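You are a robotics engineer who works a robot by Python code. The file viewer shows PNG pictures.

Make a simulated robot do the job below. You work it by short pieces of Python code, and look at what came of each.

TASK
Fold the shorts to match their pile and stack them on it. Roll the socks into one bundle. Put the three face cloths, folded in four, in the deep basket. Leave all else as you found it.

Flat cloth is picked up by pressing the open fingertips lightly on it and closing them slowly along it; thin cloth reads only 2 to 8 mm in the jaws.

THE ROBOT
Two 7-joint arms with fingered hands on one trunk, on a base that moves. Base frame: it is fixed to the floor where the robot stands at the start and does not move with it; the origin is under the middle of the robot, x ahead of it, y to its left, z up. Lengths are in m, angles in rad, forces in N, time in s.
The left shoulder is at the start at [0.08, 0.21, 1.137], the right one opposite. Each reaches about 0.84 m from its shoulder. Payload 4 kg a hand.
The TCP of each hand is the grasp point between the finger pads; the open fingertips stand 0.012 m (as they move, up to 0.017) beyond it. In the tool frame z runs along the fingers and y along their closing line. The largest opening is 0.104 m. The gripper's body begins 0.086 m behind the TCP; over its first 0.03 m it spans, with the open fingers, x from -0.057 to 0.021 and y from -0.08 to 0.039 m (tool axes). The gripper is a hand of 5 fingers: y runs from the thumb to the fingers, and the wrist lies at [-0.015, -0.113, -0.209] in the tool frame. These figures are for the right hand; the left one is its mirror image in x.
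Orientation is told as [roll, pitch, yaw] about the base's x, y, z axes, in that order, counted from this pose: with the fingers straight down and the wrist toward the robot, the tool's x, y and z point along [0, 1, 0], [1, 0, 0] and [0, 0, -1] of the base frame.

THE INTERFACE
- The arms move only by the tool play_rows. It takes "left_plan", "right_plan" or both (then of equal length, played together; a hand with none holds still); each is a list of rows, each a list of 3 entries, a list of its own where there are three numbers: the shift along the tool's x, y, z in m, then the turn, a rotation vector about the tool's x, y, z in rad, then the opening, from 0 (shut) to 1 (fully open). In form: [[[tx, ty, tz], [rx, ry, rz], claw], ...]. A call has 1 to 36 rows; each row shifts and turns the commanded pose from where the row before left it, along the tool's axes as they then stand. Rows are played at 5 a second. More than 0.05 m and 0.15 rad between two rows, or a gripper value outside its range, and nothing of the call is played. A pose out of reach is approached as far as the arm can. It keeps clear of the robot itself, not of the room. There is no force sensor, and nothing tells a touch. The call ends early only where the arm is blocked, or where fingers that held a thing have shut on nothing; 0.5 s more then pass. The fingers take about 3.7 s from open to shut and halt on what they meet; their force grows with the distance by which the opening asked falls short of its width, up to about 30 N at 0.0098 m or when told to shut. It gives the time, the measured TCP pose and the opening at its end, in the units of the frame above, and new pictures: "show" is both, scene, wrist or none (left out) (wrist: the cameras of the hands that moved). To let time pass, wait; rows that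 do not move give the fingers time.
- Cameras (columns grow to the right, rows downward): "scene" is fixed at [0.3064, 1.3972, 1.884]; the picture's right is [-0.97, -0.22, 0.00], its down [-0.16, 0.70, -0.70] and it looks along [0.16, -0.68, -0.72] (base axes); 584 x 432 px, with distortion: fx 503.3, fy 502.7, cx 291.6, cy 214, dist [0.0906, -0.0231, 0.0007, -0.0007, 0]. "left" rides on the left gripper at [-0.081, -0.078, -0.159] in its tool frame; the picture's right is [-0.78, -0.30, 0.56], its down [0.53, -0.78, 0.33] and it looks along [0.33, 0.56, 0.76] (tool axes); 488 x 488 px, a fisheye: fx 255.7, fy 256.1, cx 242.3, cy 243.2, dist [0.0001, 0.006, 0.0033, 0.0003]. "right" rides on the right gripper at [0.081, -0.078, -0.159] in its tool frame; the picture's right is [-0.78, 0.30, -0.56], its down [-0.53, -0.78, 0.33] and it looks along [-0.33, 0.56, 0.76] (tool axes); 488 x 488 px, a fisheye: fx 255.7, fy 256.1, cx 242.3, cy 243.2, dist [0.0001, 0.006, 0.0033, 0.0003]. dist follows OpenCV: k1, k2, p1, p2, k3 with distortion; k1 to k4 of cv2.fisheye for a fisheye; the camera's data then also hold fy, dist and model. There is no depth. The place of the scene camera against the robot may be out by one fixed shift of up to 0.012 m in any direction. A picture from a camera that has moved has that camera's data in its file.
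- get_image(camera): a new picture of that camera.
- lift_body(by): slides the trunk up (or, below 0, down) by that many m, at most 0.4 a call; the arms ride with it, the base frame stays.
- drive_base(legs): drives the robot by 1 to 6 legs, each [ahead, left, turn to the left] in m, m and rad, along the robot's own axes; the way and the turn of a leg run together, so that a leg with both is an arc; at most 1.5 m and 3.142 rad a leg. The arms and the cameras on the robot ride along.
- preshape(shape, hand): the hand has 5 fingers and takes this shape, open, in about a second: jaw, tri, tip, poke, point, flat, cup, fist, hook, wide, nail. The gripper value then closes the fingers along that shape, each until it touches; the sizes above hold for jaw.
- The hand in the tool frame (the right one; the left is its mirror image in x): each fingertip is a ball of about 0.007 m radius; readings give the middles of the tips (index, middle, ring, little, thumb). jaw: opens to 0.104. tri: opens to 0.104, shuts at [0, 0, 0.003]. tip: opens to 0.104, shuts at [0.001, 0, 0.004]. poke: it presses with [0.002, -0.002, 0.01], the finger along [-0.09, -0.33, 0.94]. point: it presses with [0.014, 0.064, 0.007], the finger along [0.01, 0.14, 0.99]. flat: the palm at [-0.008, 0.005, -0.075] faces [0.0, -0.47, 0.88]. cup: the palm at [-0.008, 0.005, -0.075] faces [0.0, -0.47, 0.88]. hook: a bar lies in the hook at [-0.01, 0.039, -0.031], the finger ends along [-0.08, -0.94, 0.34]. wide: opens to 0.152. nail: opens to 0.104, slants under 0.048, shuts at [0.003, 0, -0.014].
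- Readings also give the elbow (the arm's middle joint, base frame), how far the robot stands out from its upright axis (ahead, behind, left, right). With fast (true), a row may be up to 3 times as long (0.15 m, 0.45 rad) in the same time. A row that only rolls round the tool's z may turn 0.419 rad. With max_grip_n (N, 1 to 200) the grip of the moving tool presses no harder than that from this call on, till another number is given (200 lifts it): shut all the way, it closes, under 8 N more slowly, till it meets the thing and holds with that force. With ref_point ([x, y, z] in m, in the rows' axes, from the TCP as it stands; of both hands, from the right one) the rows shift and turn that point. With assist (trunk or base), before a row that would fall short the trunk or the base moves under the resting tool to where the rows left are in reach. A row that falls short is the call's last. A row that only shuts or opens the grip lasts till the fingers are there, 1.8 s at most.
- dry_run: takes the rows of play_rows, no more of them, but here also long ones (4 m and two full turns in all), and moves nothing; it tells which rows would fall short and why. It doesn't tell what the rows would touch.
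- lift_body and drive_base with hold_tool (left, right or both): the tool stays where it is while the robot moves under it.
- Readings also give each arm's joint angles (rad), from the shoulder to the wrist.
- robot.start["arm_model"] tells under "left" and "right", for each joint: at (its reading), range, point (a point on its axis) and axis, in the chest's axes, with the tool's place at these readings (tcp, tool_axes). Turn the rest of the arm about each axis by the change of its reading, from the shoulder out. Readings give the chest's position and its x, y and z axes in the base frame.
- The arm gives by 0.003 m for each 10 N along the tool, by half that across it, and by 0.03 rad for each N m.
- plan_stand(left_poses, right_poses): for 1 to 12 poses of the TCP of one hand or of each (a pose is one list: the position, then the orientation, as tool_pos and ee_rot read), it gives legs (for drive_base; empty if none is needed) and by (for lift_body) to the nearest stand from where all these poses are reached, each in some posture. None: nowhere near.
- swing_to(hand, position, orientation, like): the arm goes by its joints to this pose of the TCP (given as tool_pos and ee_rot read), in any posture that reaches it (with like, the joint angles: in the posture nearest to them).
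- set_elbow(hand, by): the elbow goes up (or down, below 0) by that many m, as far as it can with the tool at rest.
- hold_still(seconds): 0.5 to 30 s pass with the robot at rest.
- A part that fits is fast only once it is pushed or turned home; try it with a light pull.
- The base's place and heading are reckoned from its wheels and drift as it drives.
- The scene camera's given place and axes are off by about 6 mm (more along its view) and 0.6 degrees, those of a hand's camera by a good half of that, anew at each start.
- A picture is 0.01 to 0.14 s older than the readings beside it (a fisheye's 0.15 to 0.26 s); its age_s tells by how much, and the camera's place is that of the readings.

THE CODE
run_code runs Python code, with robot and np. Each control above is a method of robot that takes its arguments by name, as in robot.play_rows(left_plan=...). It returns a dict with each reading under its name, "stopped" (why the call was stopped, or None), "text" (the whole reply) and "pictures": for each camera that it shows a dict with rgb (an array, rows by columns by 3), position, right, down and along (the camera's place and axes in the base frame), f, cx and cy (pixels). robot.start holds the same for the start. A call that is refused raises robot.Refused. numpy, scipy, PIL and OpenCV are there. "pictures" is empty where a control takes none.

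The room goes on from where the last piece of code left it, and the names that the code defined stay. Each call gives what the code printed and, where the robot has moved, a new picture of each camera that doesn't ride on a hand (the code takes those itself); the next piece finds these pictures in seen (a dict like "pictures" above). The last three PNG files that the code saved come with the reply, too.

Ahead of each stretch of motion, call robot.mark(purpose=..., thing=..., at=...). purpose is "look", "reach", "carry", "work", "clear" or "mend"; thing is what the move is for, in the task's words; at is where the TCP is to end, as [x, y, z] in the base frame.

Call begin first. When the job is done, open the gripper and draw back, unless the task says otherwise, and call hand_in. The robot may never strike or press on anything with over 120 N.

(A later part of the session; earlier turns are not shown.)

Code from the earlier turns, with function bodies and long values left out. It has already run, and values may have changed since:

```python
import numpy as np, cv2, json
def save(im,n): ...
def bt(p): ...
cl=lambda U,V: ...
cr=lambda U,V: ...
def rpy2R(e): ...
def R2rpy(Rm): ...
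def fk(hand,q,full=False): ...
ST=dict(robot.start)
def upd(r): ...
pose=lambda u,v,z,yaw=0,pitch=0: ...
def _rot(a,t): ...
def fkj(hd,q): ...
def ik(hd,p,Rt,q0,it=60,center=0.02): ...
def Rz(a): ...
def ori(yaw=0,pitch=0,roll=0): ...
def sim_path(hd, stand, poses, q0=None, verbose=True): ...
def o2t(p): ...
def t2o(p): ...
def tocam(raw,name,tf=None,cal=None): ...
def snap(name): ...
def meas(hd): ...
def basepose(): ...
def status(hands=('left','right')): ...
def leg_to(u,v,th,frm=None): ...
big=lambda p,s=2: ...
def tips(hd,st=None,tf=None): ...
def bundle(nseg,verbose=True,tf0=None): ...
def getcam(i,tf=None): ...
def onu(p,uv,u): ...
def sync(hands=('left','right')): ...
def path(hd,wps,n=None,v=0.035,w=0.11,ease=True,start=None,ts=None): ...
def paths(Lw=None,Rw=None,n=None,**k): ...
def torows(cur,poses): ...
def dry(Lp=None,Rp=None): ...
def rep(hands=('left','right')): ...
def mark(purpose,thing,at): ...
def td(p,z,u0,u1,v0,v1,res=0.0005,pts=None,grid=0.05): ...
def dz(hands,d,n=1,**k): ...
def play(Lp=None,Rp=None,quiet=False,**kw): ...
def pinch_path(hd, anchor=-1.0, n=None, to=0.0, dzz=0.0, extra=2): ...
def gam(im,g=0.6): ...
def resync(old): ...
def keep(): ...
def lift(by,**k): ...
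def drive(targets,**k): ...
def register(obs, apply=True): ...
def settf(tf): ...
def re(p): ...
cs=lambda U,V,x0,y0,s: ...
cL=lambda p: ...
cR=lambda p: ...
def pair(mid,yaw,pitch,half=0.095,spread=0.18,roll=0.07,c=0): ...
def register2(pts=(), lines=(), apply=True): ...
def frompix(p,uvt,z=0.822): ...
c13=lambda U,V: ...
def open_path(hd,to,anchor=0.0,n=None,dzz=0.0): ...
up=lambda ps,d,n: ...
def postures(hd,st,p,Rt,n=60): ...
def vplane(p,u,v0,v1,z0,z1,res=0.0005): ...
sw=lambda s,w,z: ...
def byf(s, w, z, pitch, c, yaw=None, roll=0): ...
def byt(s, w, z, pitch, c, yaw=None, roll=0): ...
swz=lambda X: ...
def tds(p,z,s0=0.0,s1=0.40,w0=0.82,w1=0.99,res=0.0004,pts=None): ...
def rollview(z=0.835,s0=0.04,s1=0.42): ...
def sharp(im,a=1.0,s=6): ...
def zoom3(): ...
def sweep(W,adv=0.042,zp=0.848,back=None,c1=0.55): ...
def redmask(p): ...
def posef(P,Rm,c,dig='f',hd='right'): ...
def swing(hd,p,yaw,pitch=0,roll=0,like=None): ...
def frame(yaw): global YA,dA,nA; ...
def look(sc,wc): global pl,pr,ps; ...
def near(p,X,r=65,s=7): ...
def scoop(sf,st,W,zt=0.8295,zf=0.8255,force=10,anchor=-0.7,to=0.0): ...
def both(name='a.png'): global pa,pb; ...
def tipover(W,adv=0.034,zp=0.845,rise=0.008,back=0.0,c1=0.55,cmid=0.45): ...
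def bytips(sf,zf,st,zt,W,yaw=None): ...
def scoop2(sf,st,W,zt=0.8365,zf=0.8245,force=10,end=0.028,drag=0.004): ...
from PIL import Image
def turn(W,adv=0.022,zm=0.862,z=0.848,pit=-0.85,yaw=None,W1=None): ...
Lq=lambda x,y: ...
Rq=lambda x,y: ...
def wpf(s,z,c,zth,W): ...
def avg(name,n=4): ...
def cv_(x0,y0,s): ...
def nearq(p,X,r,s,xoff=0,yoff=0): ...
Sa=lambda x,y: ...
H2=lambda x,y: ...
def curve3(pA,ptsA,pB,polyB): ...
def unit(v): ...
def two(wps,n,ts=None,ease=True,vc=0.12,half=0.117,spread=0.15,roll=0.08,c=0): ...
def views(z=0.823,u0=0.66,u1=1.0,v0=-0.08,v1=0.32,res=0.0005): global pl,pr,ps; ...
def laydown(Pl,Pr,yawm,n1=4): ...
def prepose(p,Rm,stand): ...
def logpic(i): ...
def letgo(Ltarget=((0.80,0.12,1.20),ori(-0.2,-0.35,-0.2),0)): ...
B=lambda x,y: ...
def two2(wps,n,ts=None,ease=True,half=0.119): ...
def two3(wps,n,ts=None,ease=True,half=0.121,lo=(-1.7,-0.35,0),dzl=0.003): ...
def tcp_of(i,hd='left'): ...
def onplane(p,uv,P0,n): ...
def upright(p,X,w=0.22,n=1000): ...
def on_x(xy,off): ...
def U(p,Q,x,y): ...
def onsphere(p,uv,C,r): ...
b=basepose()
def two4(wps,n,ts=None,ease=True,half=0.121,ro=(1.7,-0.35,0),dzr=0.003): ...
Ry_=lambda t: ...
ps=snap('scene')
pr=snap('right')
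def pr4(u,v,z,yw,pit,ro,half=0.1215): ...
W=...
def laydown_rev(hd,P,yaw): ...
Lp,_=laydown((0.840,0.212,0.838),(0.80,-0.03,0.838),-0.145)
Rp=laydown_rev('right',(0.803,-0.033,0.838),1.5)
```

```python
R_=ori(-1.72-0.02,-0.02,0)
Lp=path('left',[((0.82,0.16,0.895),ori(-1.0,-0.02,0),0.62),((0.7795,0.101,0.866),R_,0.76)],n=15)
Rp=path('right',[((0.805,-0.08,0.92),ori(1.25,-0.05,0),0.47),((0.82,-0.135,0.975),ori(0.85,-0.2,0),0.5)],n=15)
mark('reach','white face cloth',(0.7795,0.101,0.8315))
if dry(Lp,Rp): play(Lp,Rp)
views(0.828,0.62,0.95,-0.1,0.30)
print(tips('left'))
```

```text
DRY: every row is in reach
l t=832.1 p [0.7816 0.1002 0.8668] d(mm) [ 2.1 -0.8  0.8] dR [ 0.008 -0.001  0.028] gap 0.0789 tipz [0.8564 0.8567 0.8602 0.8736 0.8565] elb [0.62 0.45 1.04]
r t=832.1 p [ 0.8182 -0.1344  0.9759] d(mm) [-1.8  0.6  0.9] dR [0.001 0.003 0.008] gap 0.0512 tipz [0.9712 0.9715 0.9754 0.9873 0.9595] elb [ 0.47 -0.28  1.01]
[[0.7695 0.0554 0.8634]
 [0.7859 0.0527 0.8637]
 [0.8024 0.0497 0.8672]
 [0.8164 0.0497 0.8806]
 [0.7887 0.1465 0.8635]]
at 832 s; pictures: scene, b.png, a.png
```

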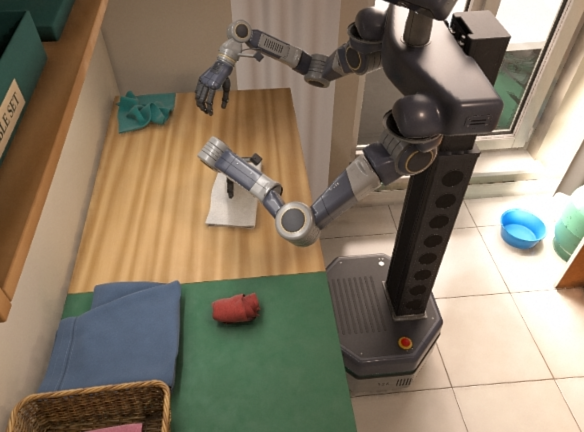

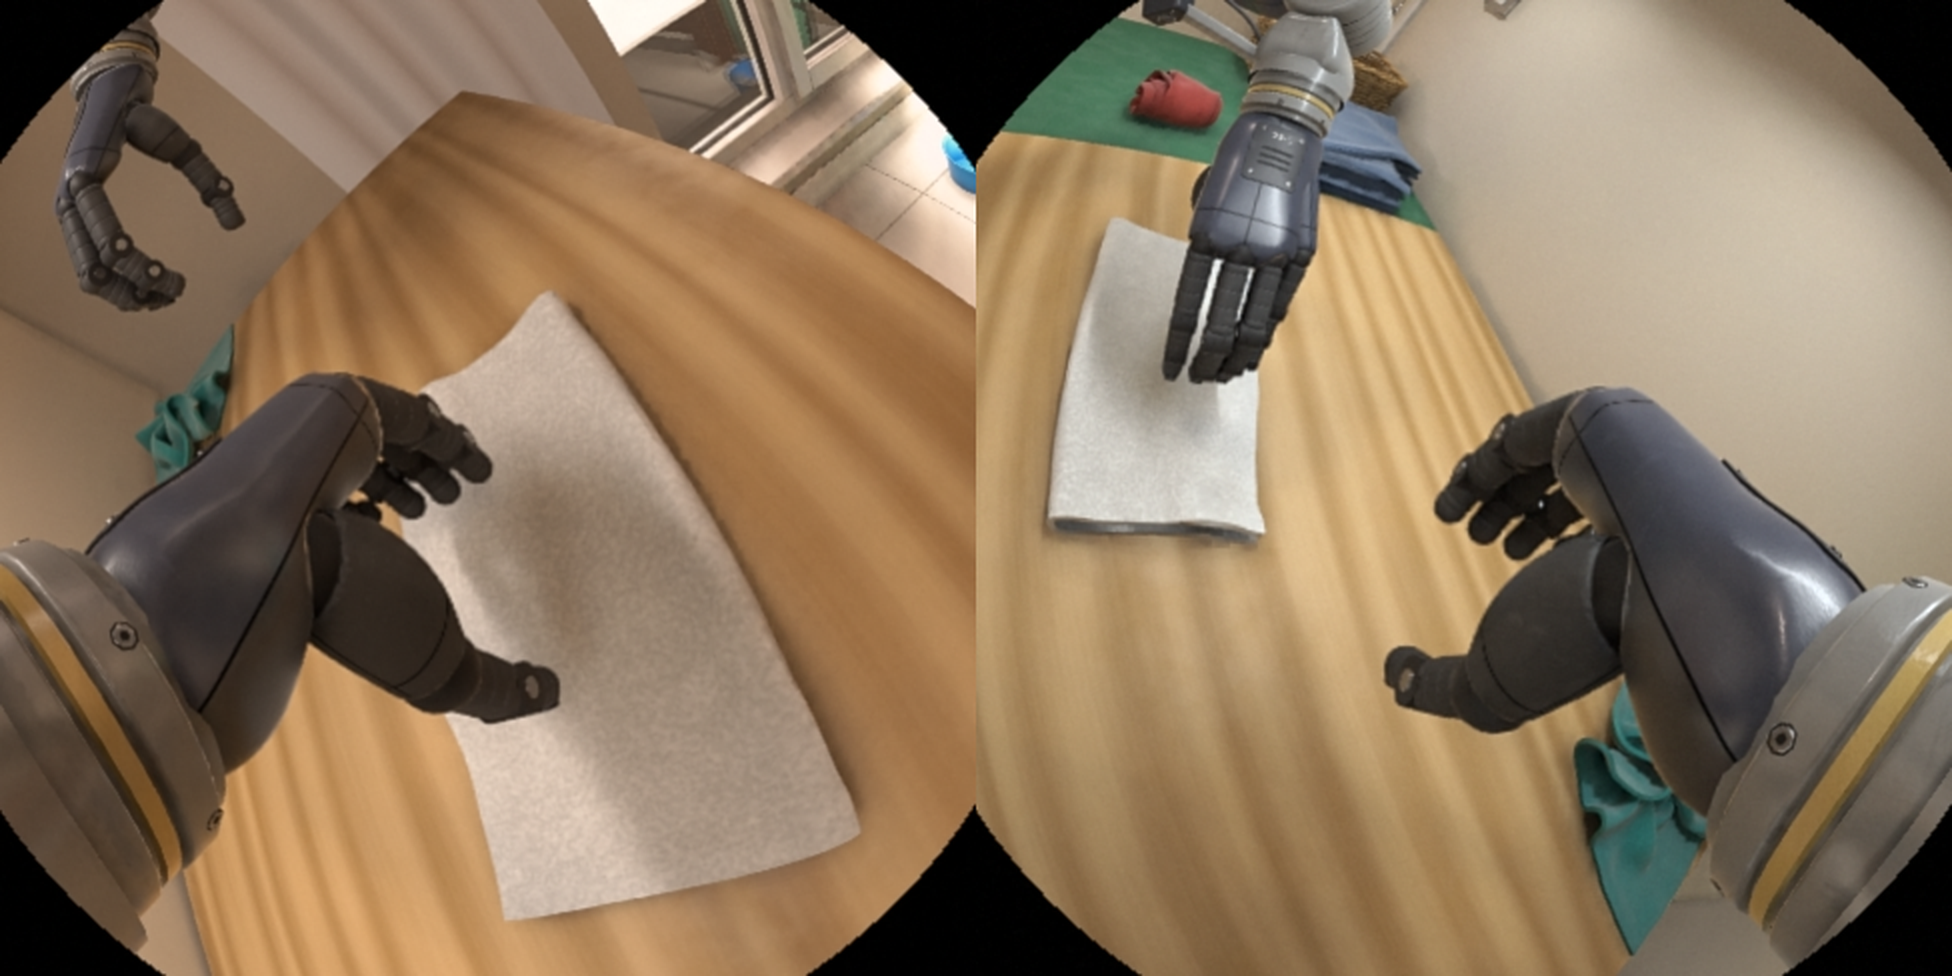

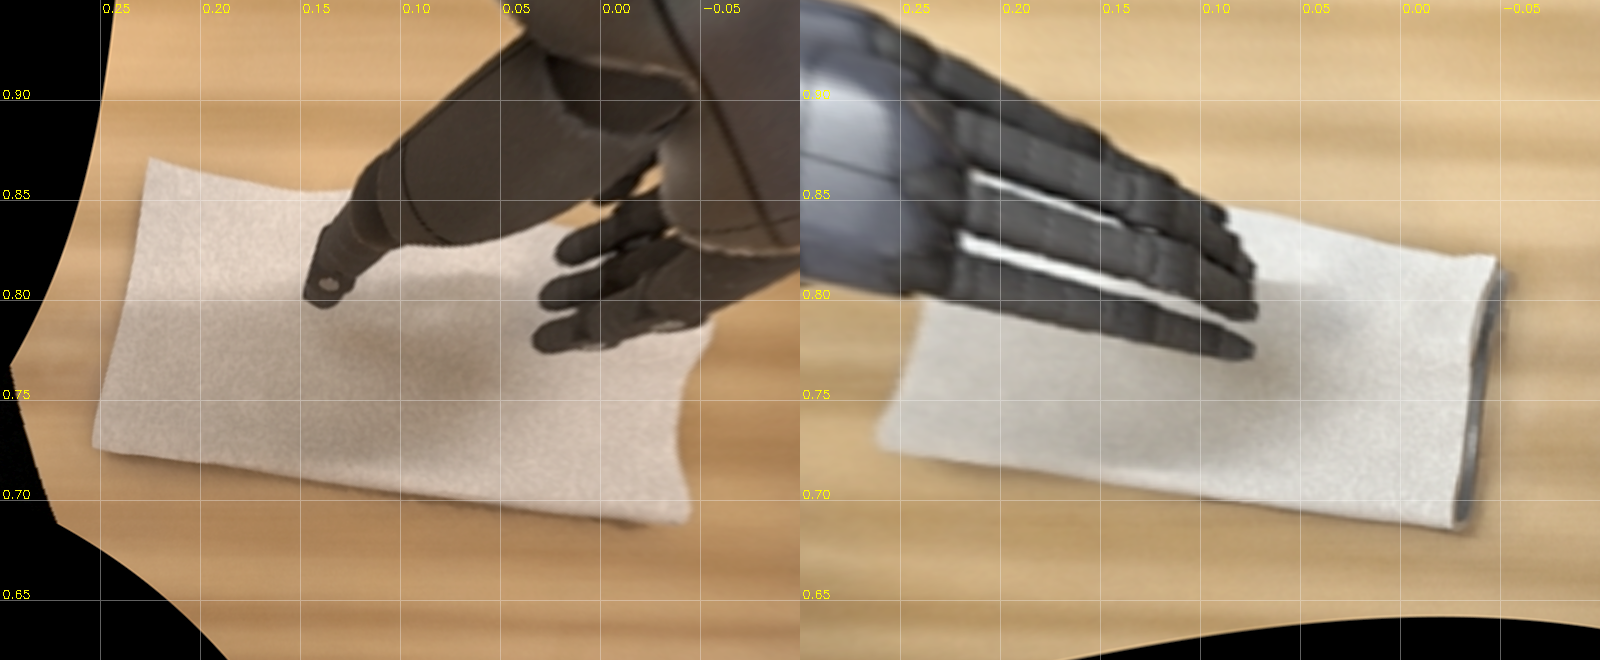

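```python
Lp=path('left',[((0.779,0.1043,0.8318),R_,0.76)],n=5)
play(Lp,None,max_grip_n=12)
play(pinch_path('left',anchor=0,extra=3),None,max_grip_n=12)
views(0.828,0.62,0.95,-0.1,0.30)
save(near(ps,np.array([0.78,0.10,0.84]),r=45,s=9),'c.png')
```

```text
l t=833.6 p [0.7812 0.104  0.836 ] d(mm) [ 2.2 -0.3  4.2] dR [ 0.005 -0.004  0.03 ] gap 0.0785 tipz [0.8256 0.826  0.8295 0.8431 0.8256] elb [0.61 0.44 1.02]
l t=839.5 p [0.7814 0.1035 0.8359] d(mm) [ 2.4 -0.8  4.1] dR [ 0.003 -0.002  0.028] gap 0.0205 tipz [0.826  0.8263 0.8295 0.841  0.8273] elb [0.61 0.44 1.02]
at 840 s; pictures: scene, b.png, a.png, c.png
```

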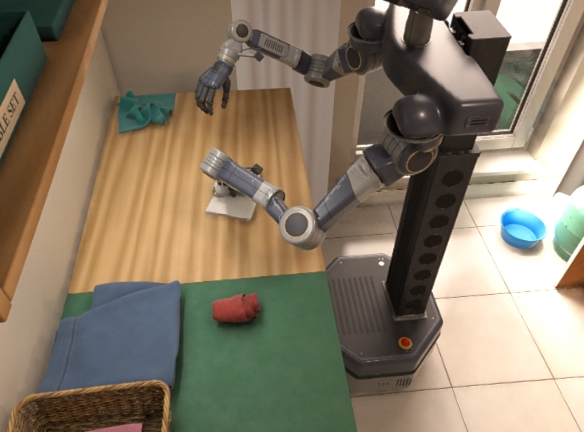

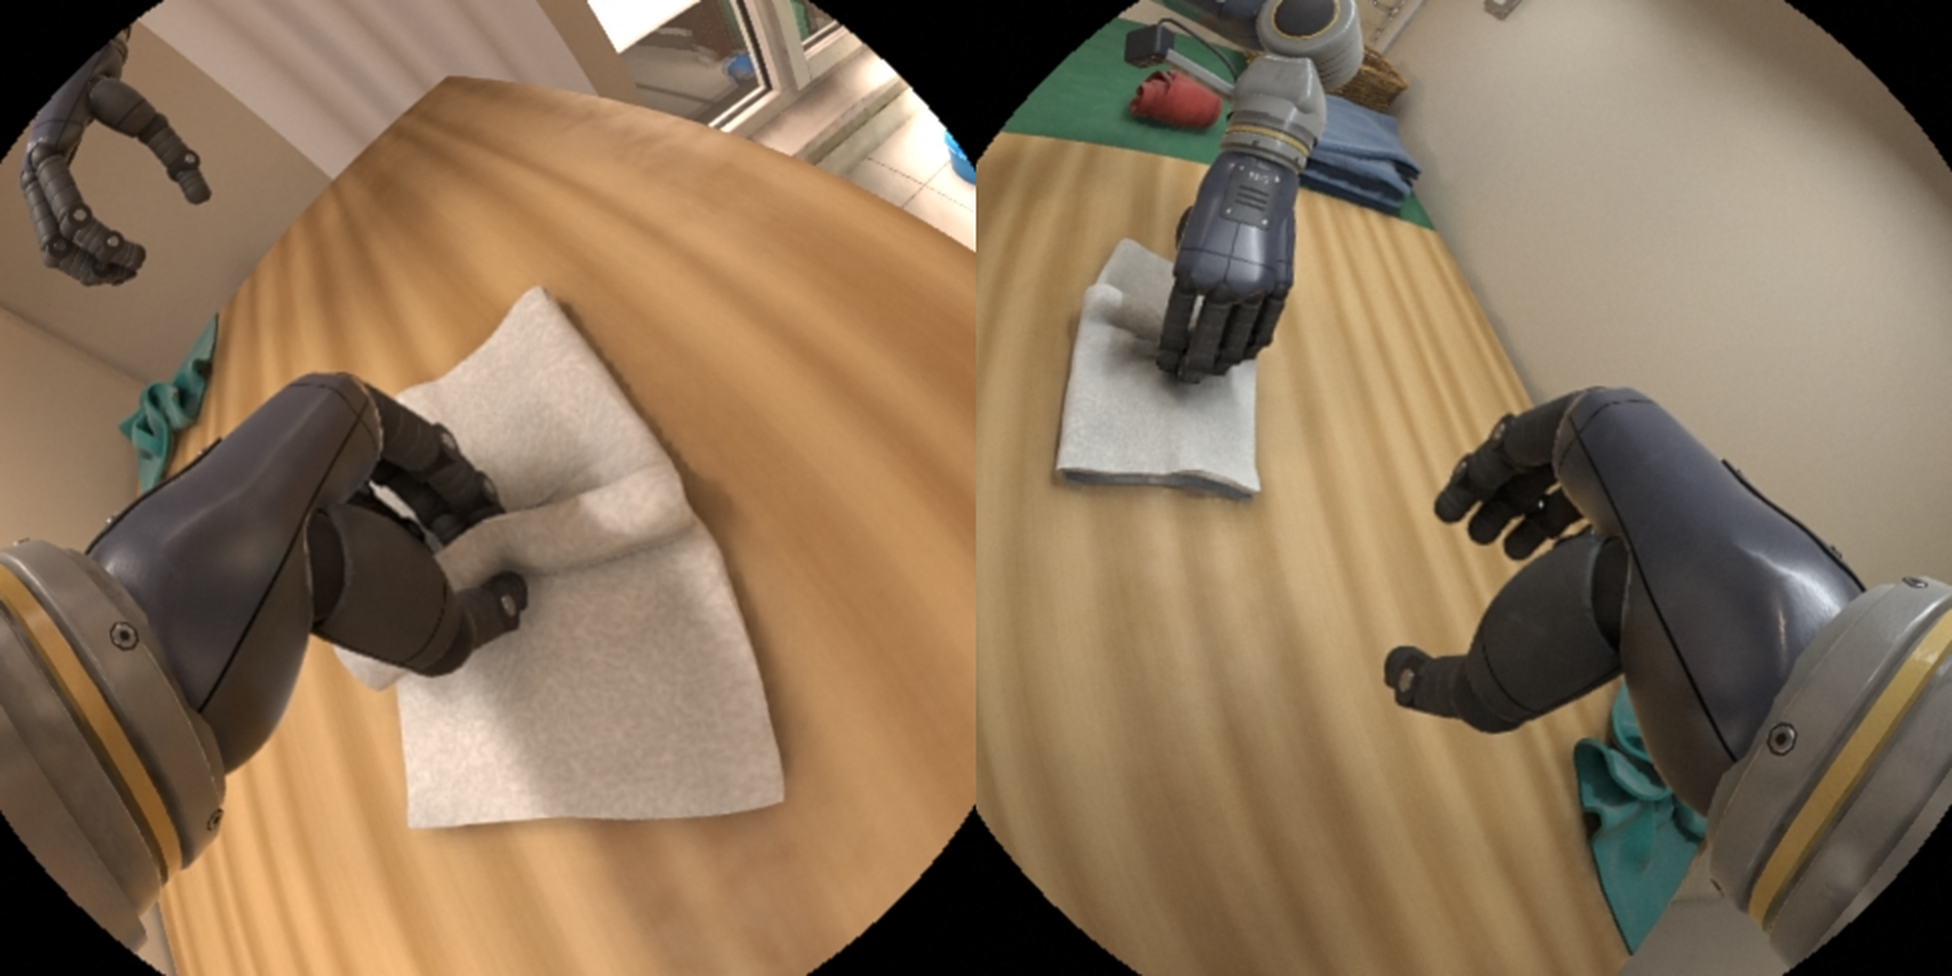

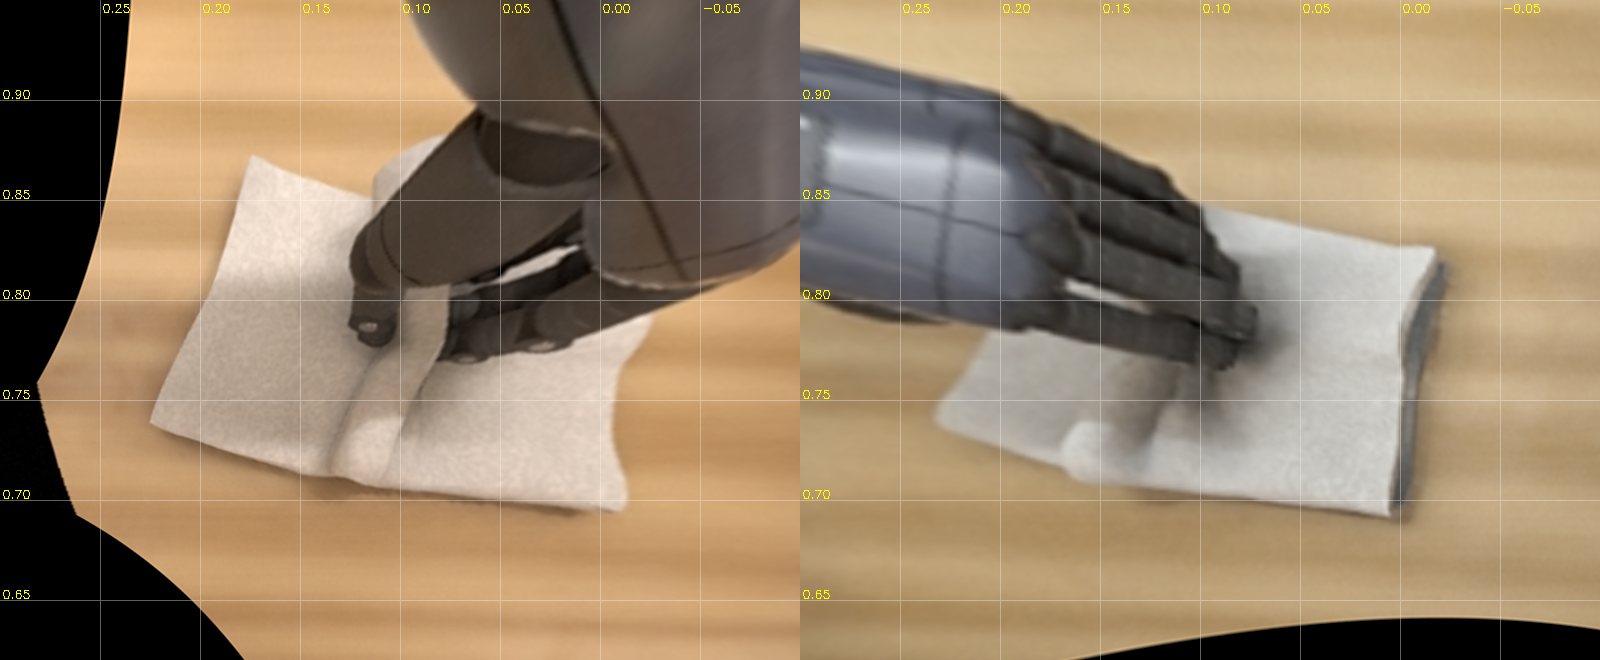

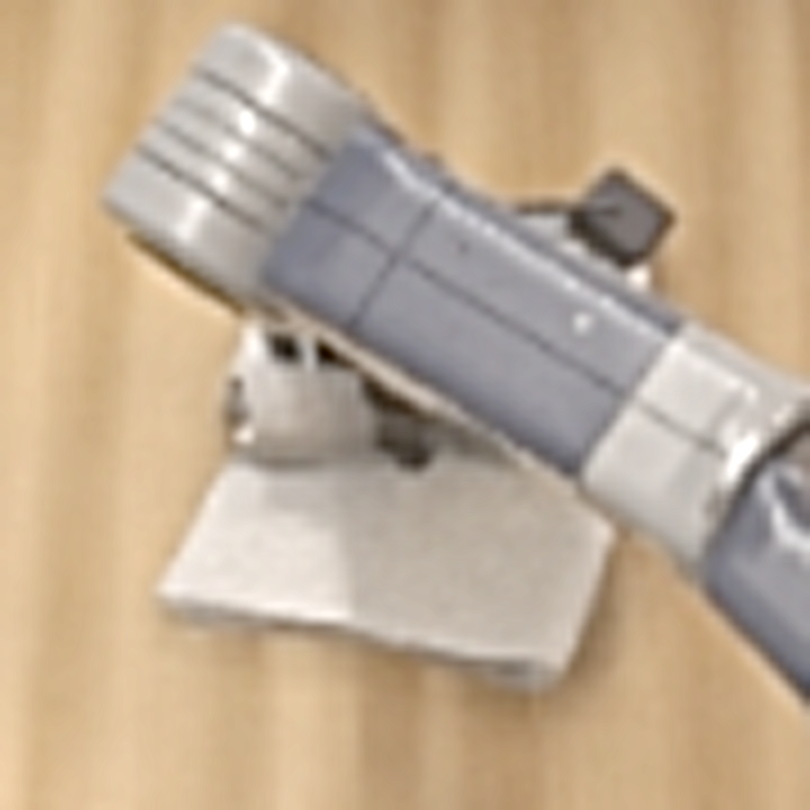

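```python
Lp=path('left',[((0.779,0.1043,0.87),R_,0),((0.779,0.1043,0.985),R_,0)],n=14,ts=[0.35,1])
mark('work','white face cloth',(0.779,0.1043,0.985))
if dry(Lp,None): play(Lp,None)
views(0.828,0.62,0.95,-0.1,0.30)
im,Q=upright(pr,meas('left')[0]-[0,0,0.04],w=0.25,n=800); im2,_=upright(ps,meas('left')[0]-[0,0,0.04],w=0.25,n=800)
save(np.hstack([sharp(im,0.8,6),sharp(im2,0.8,8)]),'a.png')
```

```text
DRY: every row is in reach
l t=842.6 p [0.7807 0.1032 0.9864] d(mm) [ 1.7 -1.1  1.4] dR [ 0.008 -0.001  0.028] gap 0.0188 tipz [0.9765 0.9774 0.9798 0.9912 0.9785] elb [0.64 0.45 1.1 ]
at 843 s; pictures: scene, b.png, a.png
```

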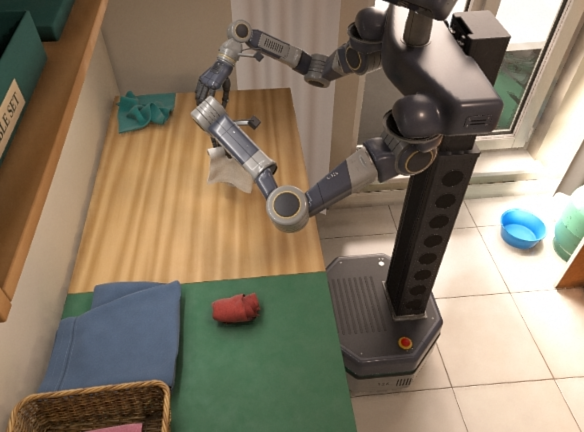

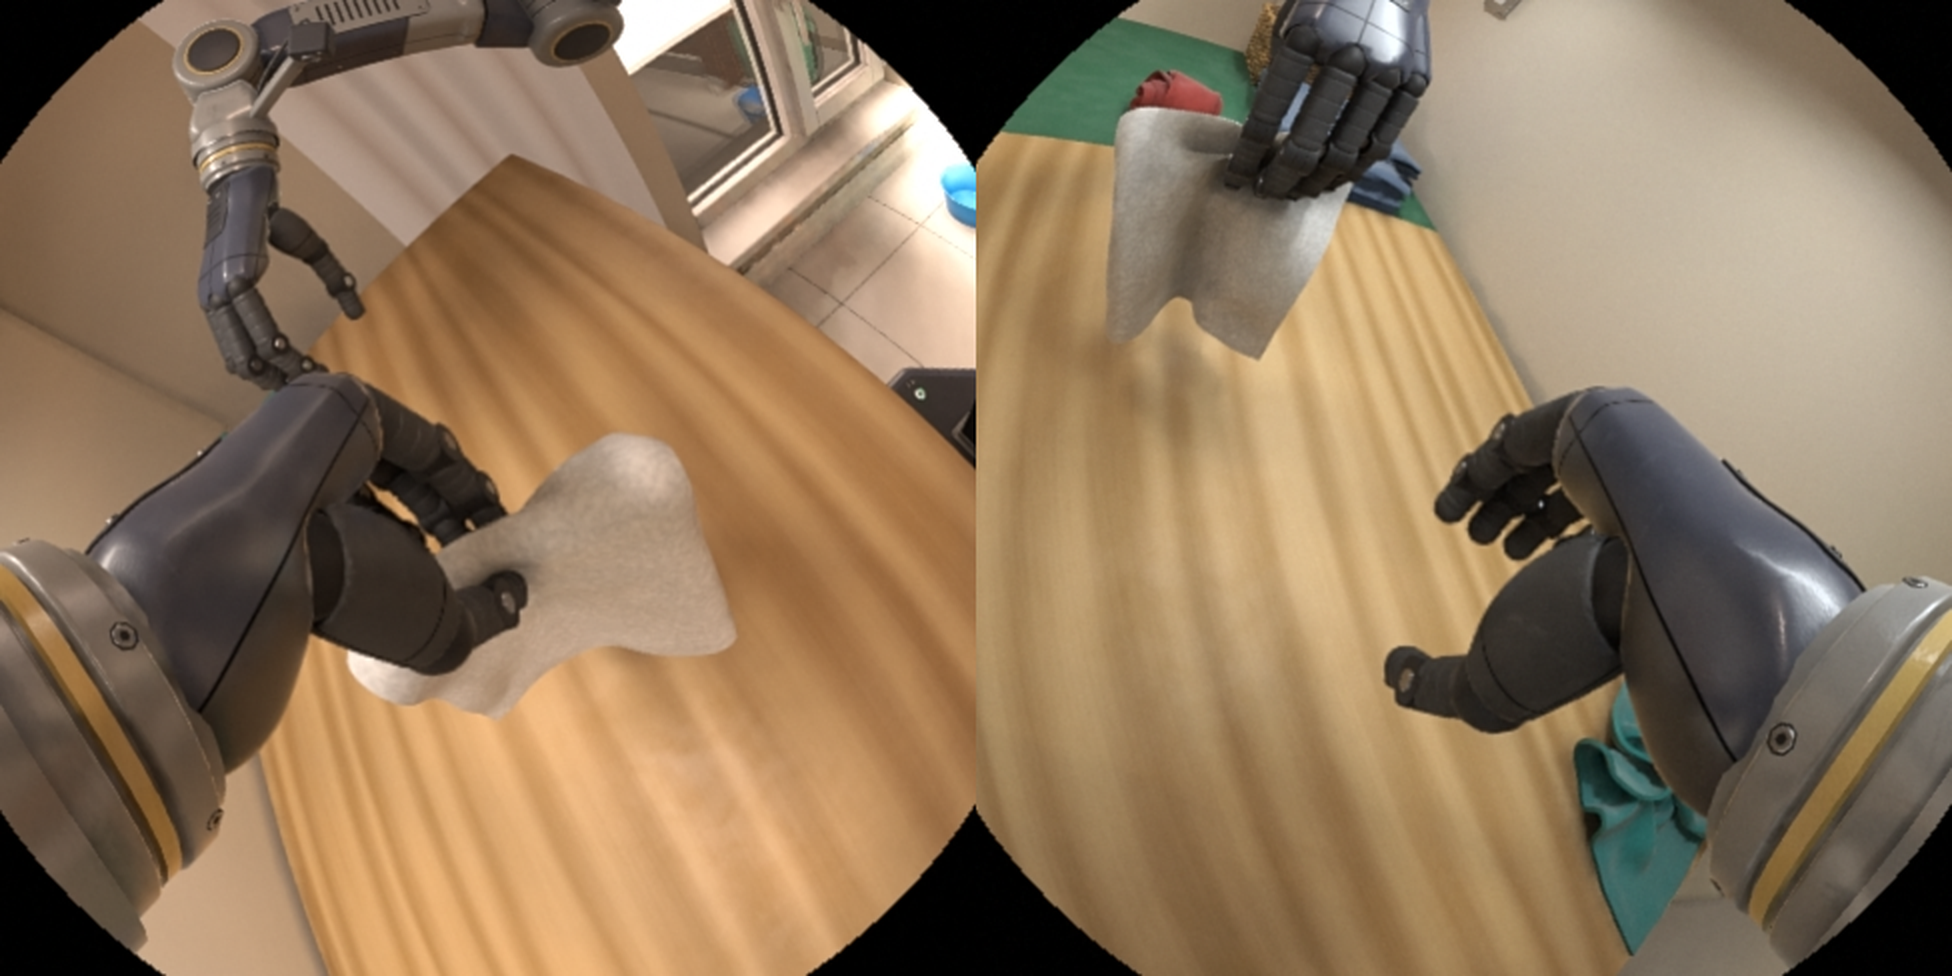

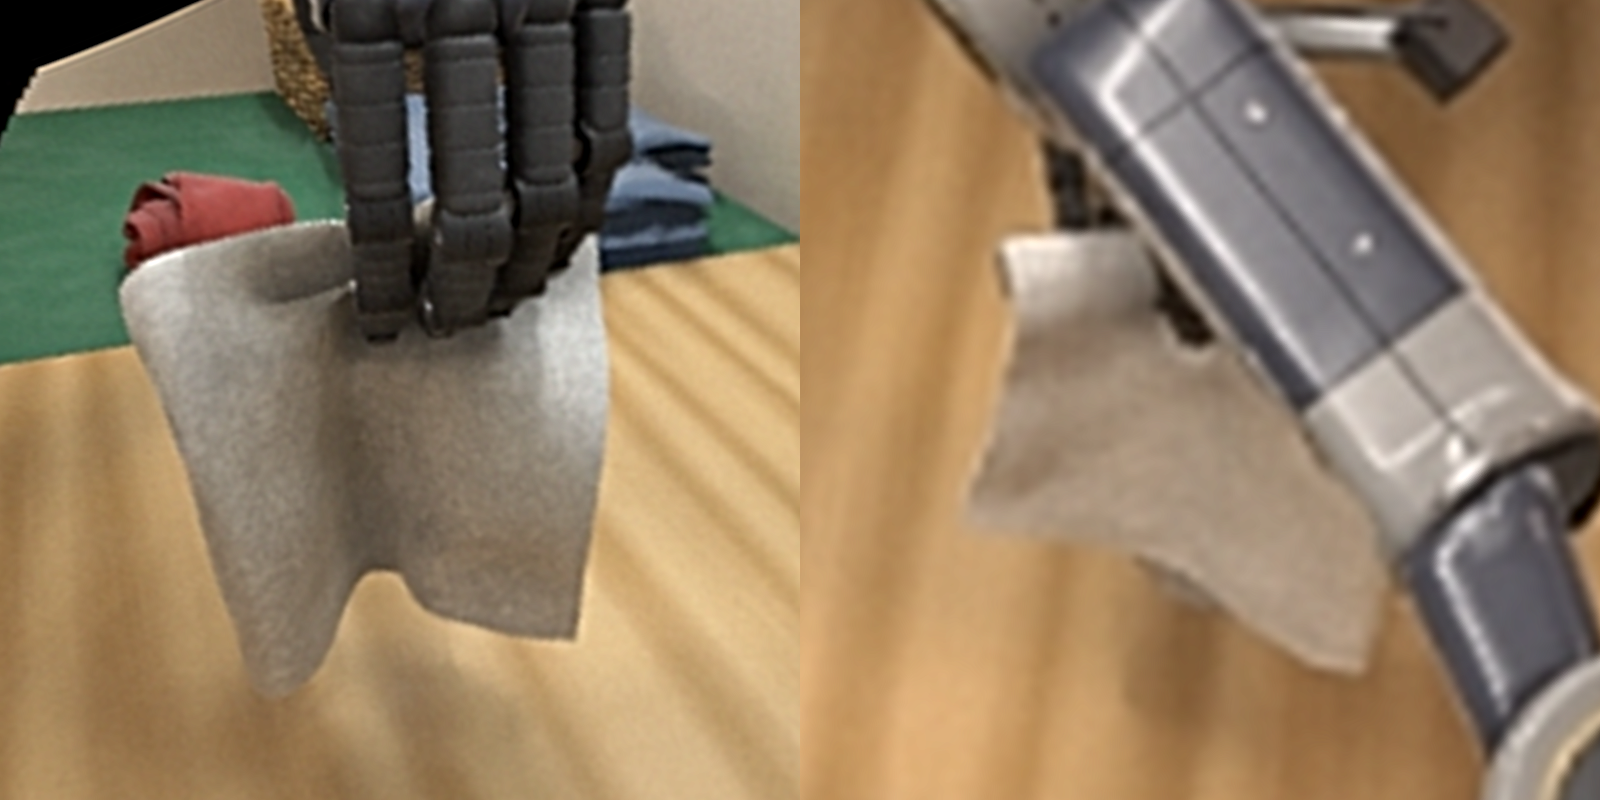

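```python
BST=(0.345,0.675,-0.35)
Lt=prepose((0.99,0.842,1.10),ori(0,0.52,0),BST); Rt=prepose((0.87,0.575,1.12),ori(0.8,0.1,0),BST)
print(Lt[0],R2rpy(Lt[1]),Rt[0],R2rpy(Rt[1]))
Lp=path('left',[((0.805,0.27,1.06),ori(-0.8,0.25,0),0),(*Lt,0)],n=26)
Rp=path('right',[((0.82,-0.02,1.06),ori(0.95,-0.05,0),0.5),(*Rt,0.5)],n=26)
b=basepose(); sim_path('left',b,[(p,R) for p,R,c in Lp[5::5]]); sim_path('right',b,[(p,R) for p,R,c in Rp[5::5]])
print(min(np.linalg.norm(l[0]-r[0]) for l,r in zip(Lp,Rp)))
mark('carry','white face cloth',(0.99,0.842,1.10))
if dry(Lp,Rp): play(Lp,Rp)
ps=avg('scene',3); pl=snap('left'); pr=snap('right')
im,Q=upright(pr,meas('left')[0]-[0,0,0.04],w=0.25,n=800); im2,Q2=upright(ps,meas('left')[0]-[0,0,0.04],w=0.25,n=800)
save(np.hstack([sharp(im,0.8,6),sharp(im2,0.8,8)]),'a.png')
Image.fromarray(np.hstack([pl['rgb'],pr['rgb']])).resize((1952,976),Image.LANCZOS).save('b.png')
```

```text
[0.8385 0.5374 1.1   ] [-0.     0.52   0.352] [0.818  0.2454 1.12  ] [0.    0.1   1.152]
left [0.788 0.159 1.017] err 0.000 0.00 q [ 0.36  1.38 -1.14  1.36  1.56 -1.44 -0.45] elbow [0.64 0.49 1.12]
left [0.802 0.25  1.055] err 0.000 0.00 q [ 0.54  1.53 -1.16  1.45  1.5  -1.55 -0.02] elbow [0.62 0.54 1.17]
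left [0.816 0.355 1.079] err 0.000 0.00 q [ 0.71  1.64 -1.18  1.35  1.51 -1.66  0.25] elbow [0.58 0.58 1.2 ]
left [0.831 0.475 1.096] err 0.000 0.00 q [ 0.81  1.73 -1.25  1.08  1.52 -1.76  0.39] elbow [0.56 0.6  1.23]
left [0.839 0.537 1.1  ] err 0.000 0.00 q [ 0.81  1.77 -1.31  0.86  1.5  -1.79  0.41] elbow [0.56 0.59 1.24]
right [ 0.82  -0.083  1.022] err 0.000 0.00 q [ 0.97  1.14 -0.93  1.54  1.45 -1.47 -0.53] elbow [ 0.51 -0.28  1.05]
right [0.82  0.002 1.068] err 0.000 0.00 q [ 0.75  1.34 -0.97  1.52  1.49 -1.5  -0.3 ] elbow [ 0.57 -0.26  1.11]
right [0.819 0.094 1.099] err 0.000 0.00 q [ 0.5   1.5  -1.01  1.42  1.51 -1.49 -0.17] elbow [ 0.62 -0.21  1.15]
right [0.819 0.194 1.117] err 0.000 0.00 q [ 0.2   1.63 -1.07  1.21  1.5  -1.49 -0.12] elbow [ 0.66 -0.13  1.19]
right [0.818 0.245 1.12 ] err 0.000 0.00 q [ 0.04  1.67 -1.1   1.06  1.49 -1.48 -0.13] elbow [ 0.67 -0.08  1.2 ]
0.24262440213313222
DRY: every row is in reach
l t=849.5 p [0.8292 0.5361 1.1051] d(mm) [-9.4 -1.3  5.1] dR [ 0.013 -0.006  0.026] gap 0.0158 tipz [1.0897 1.0886 1.0928 1.1031 1.1017] elb [0.55 0.6  1.22]
r t=849.5 p [0.8147 0.2455 1.1228] d(mm) [-3.2  0.1  2.8] dR [0.004 0.    0.005] gap 0.0512 tipz [1.1088 1.1086 1.1125 1.1239 1.1159] elb [ 0.67 -0.08  1.19]
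at 850 s; pictures: scene, a.png, b.png
```

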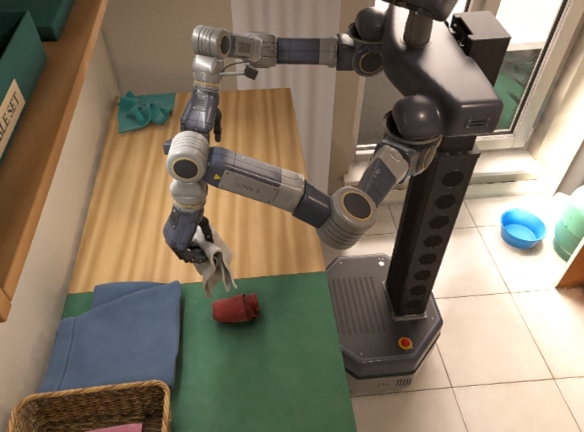

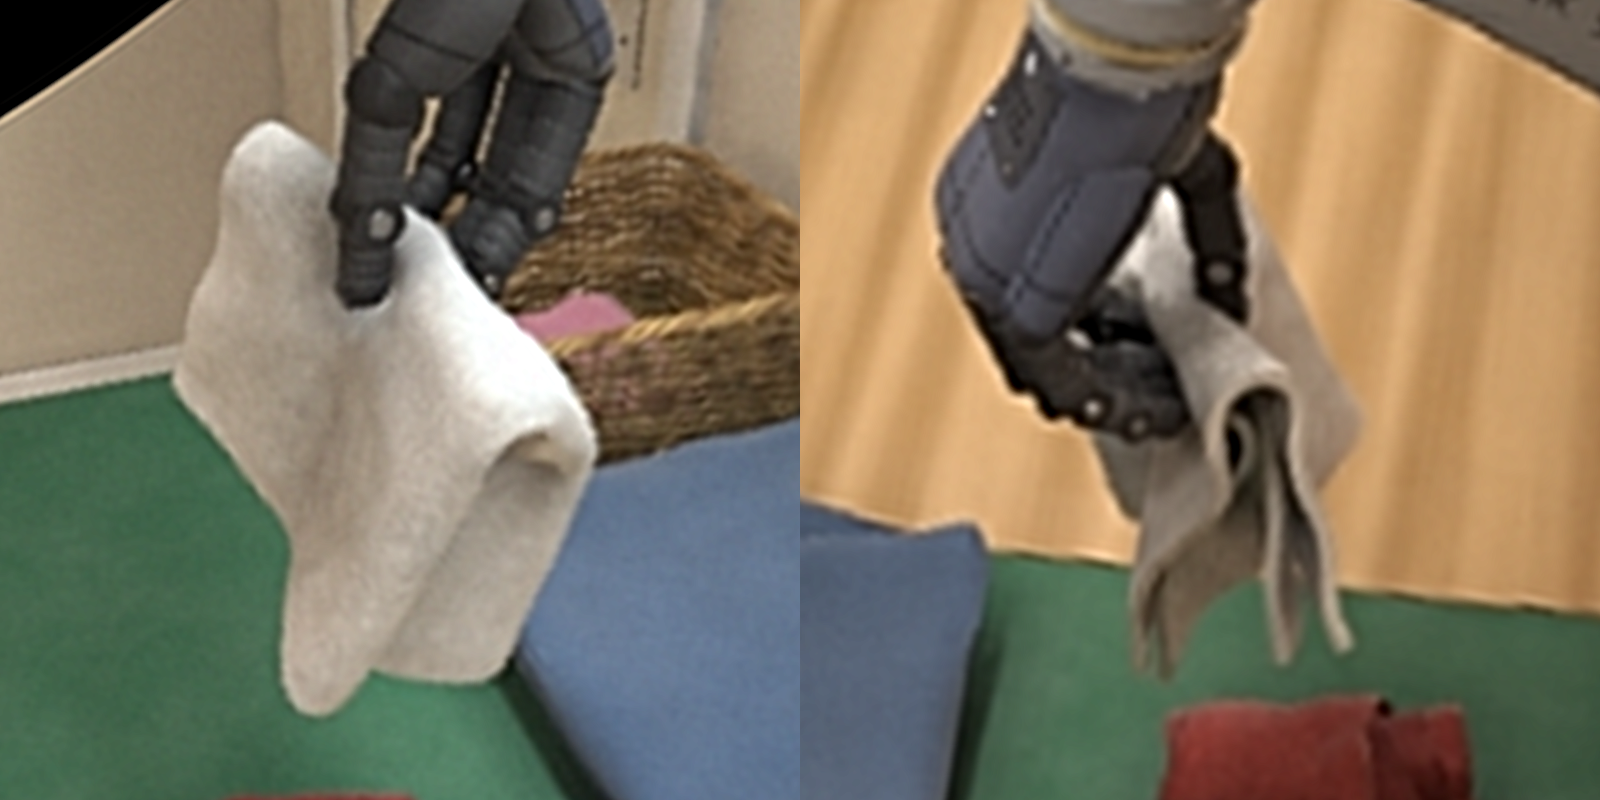

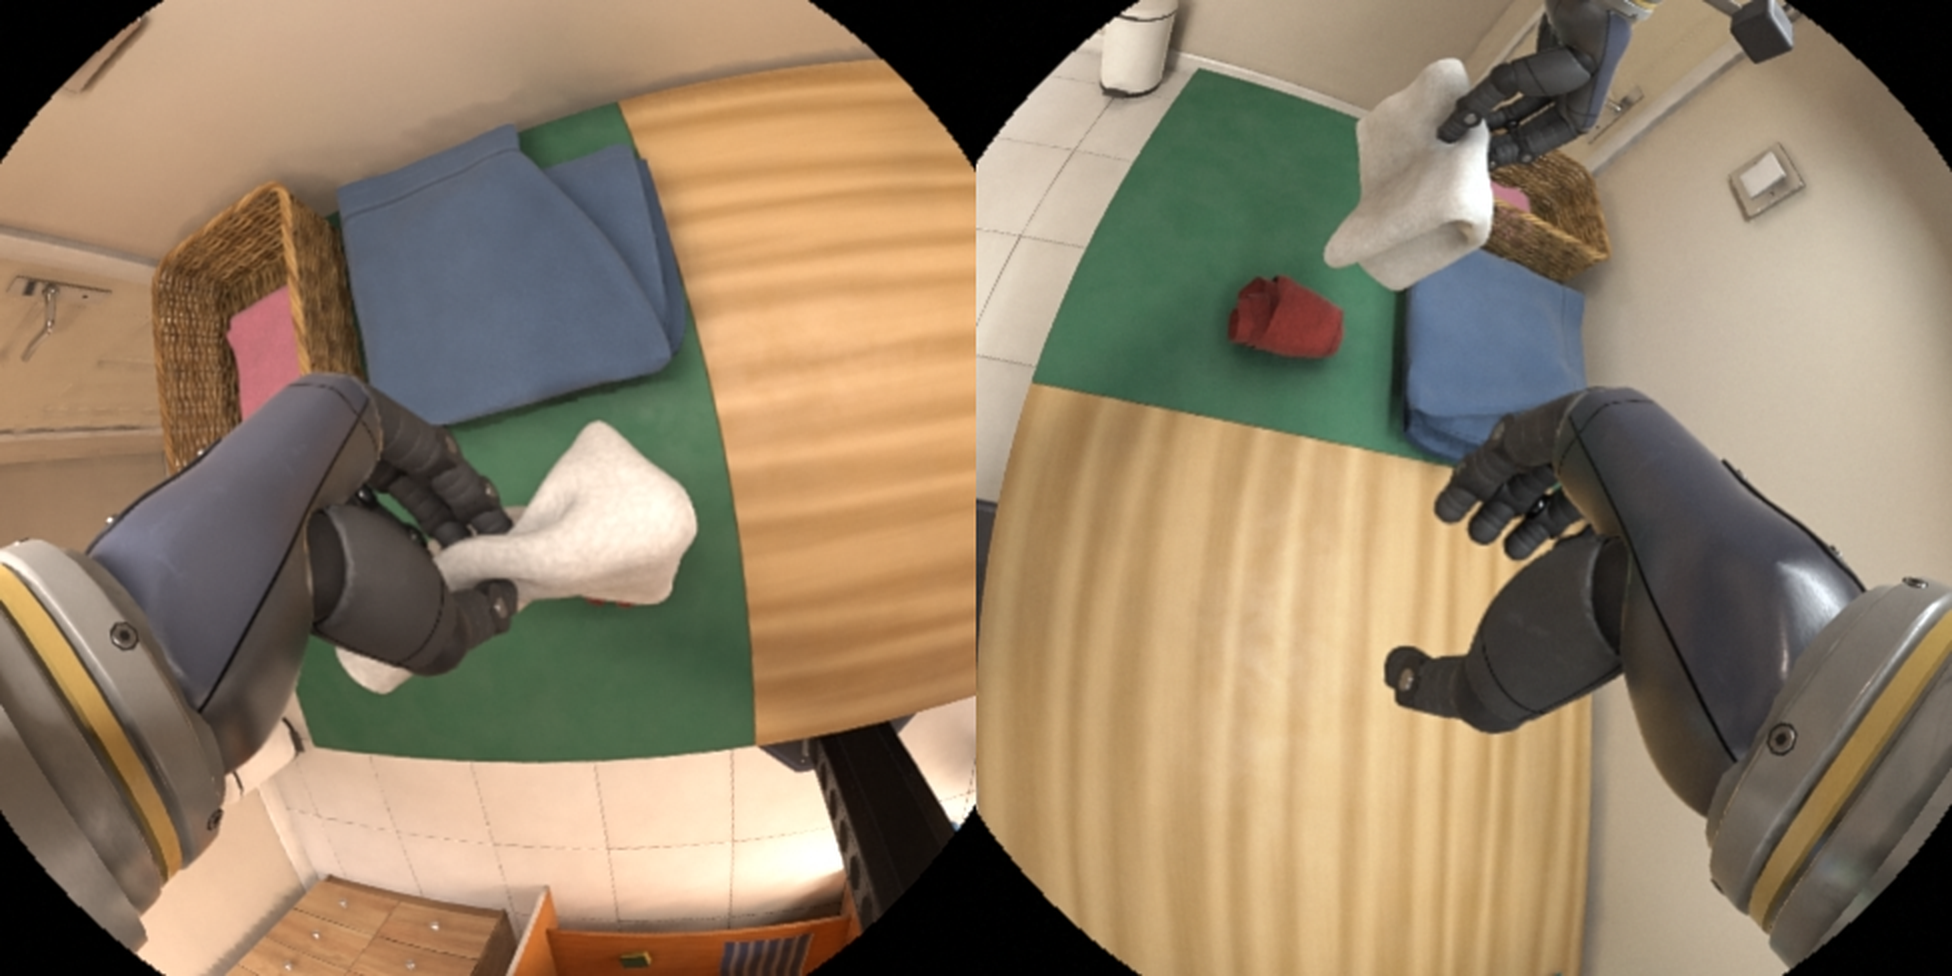

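```python
psa=avg('scene',10)
im2,Q2=upright(psa,meas('left')[0]+[-0.02,0.06,-0.03],w=0.14,n=980)
from scipy.ndimage import gaussian_filter
x=im2.astype(float); x=x+1.5*(x-gaussian_filter(x,(14,14,0)))
save(gam(np.clip(x,0,255).astype(np.uint8),0.6),'a.png'); print(ST['left_finger_gap'])
```

```text
0.0158
at 850 s; pictures: a.png
```

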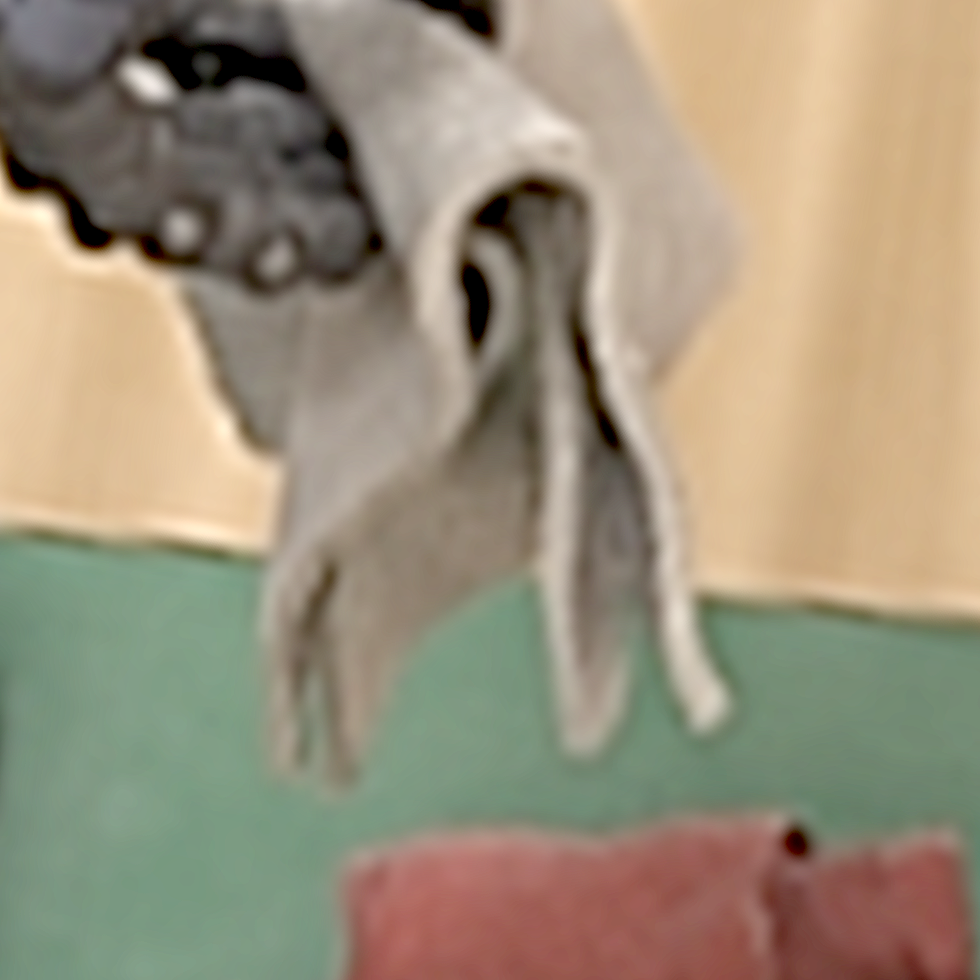

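```python
drive([BST]); status()
upd(robot.hold_still(seconds=0.5))
ps=snap('scene'); pl=snap('left'); pr=snap('right')
Image.fromarray(np.hstack([pl['rgb'],pr['rgb']])).resize((1952,976),Image.LANCZOS).save('b.png')
```

```text
t 853.8 stopped None base [ 0.3375  0.6565 -0.328   1.185 ]
  left [0.9716 0.8405 1.105 ] rpy [0.004 0.515 0.045] gap 0.0155 elbow [0.73 0.99 1.22] q [ 0.84  1.72 -1.16  0.96  1.38 -1.87  0.47]
  right [0.8626 0.5704 1.1227] rpy [0.002 0.096 0.82 ] gap 0.0512 elbow [0.62 0.31 1.2 ] q [ 0.04  1.64 -1.03  1.1   1.44 -1.53 -0.1 ]
at 855 s; pictures: scene, b.png
```

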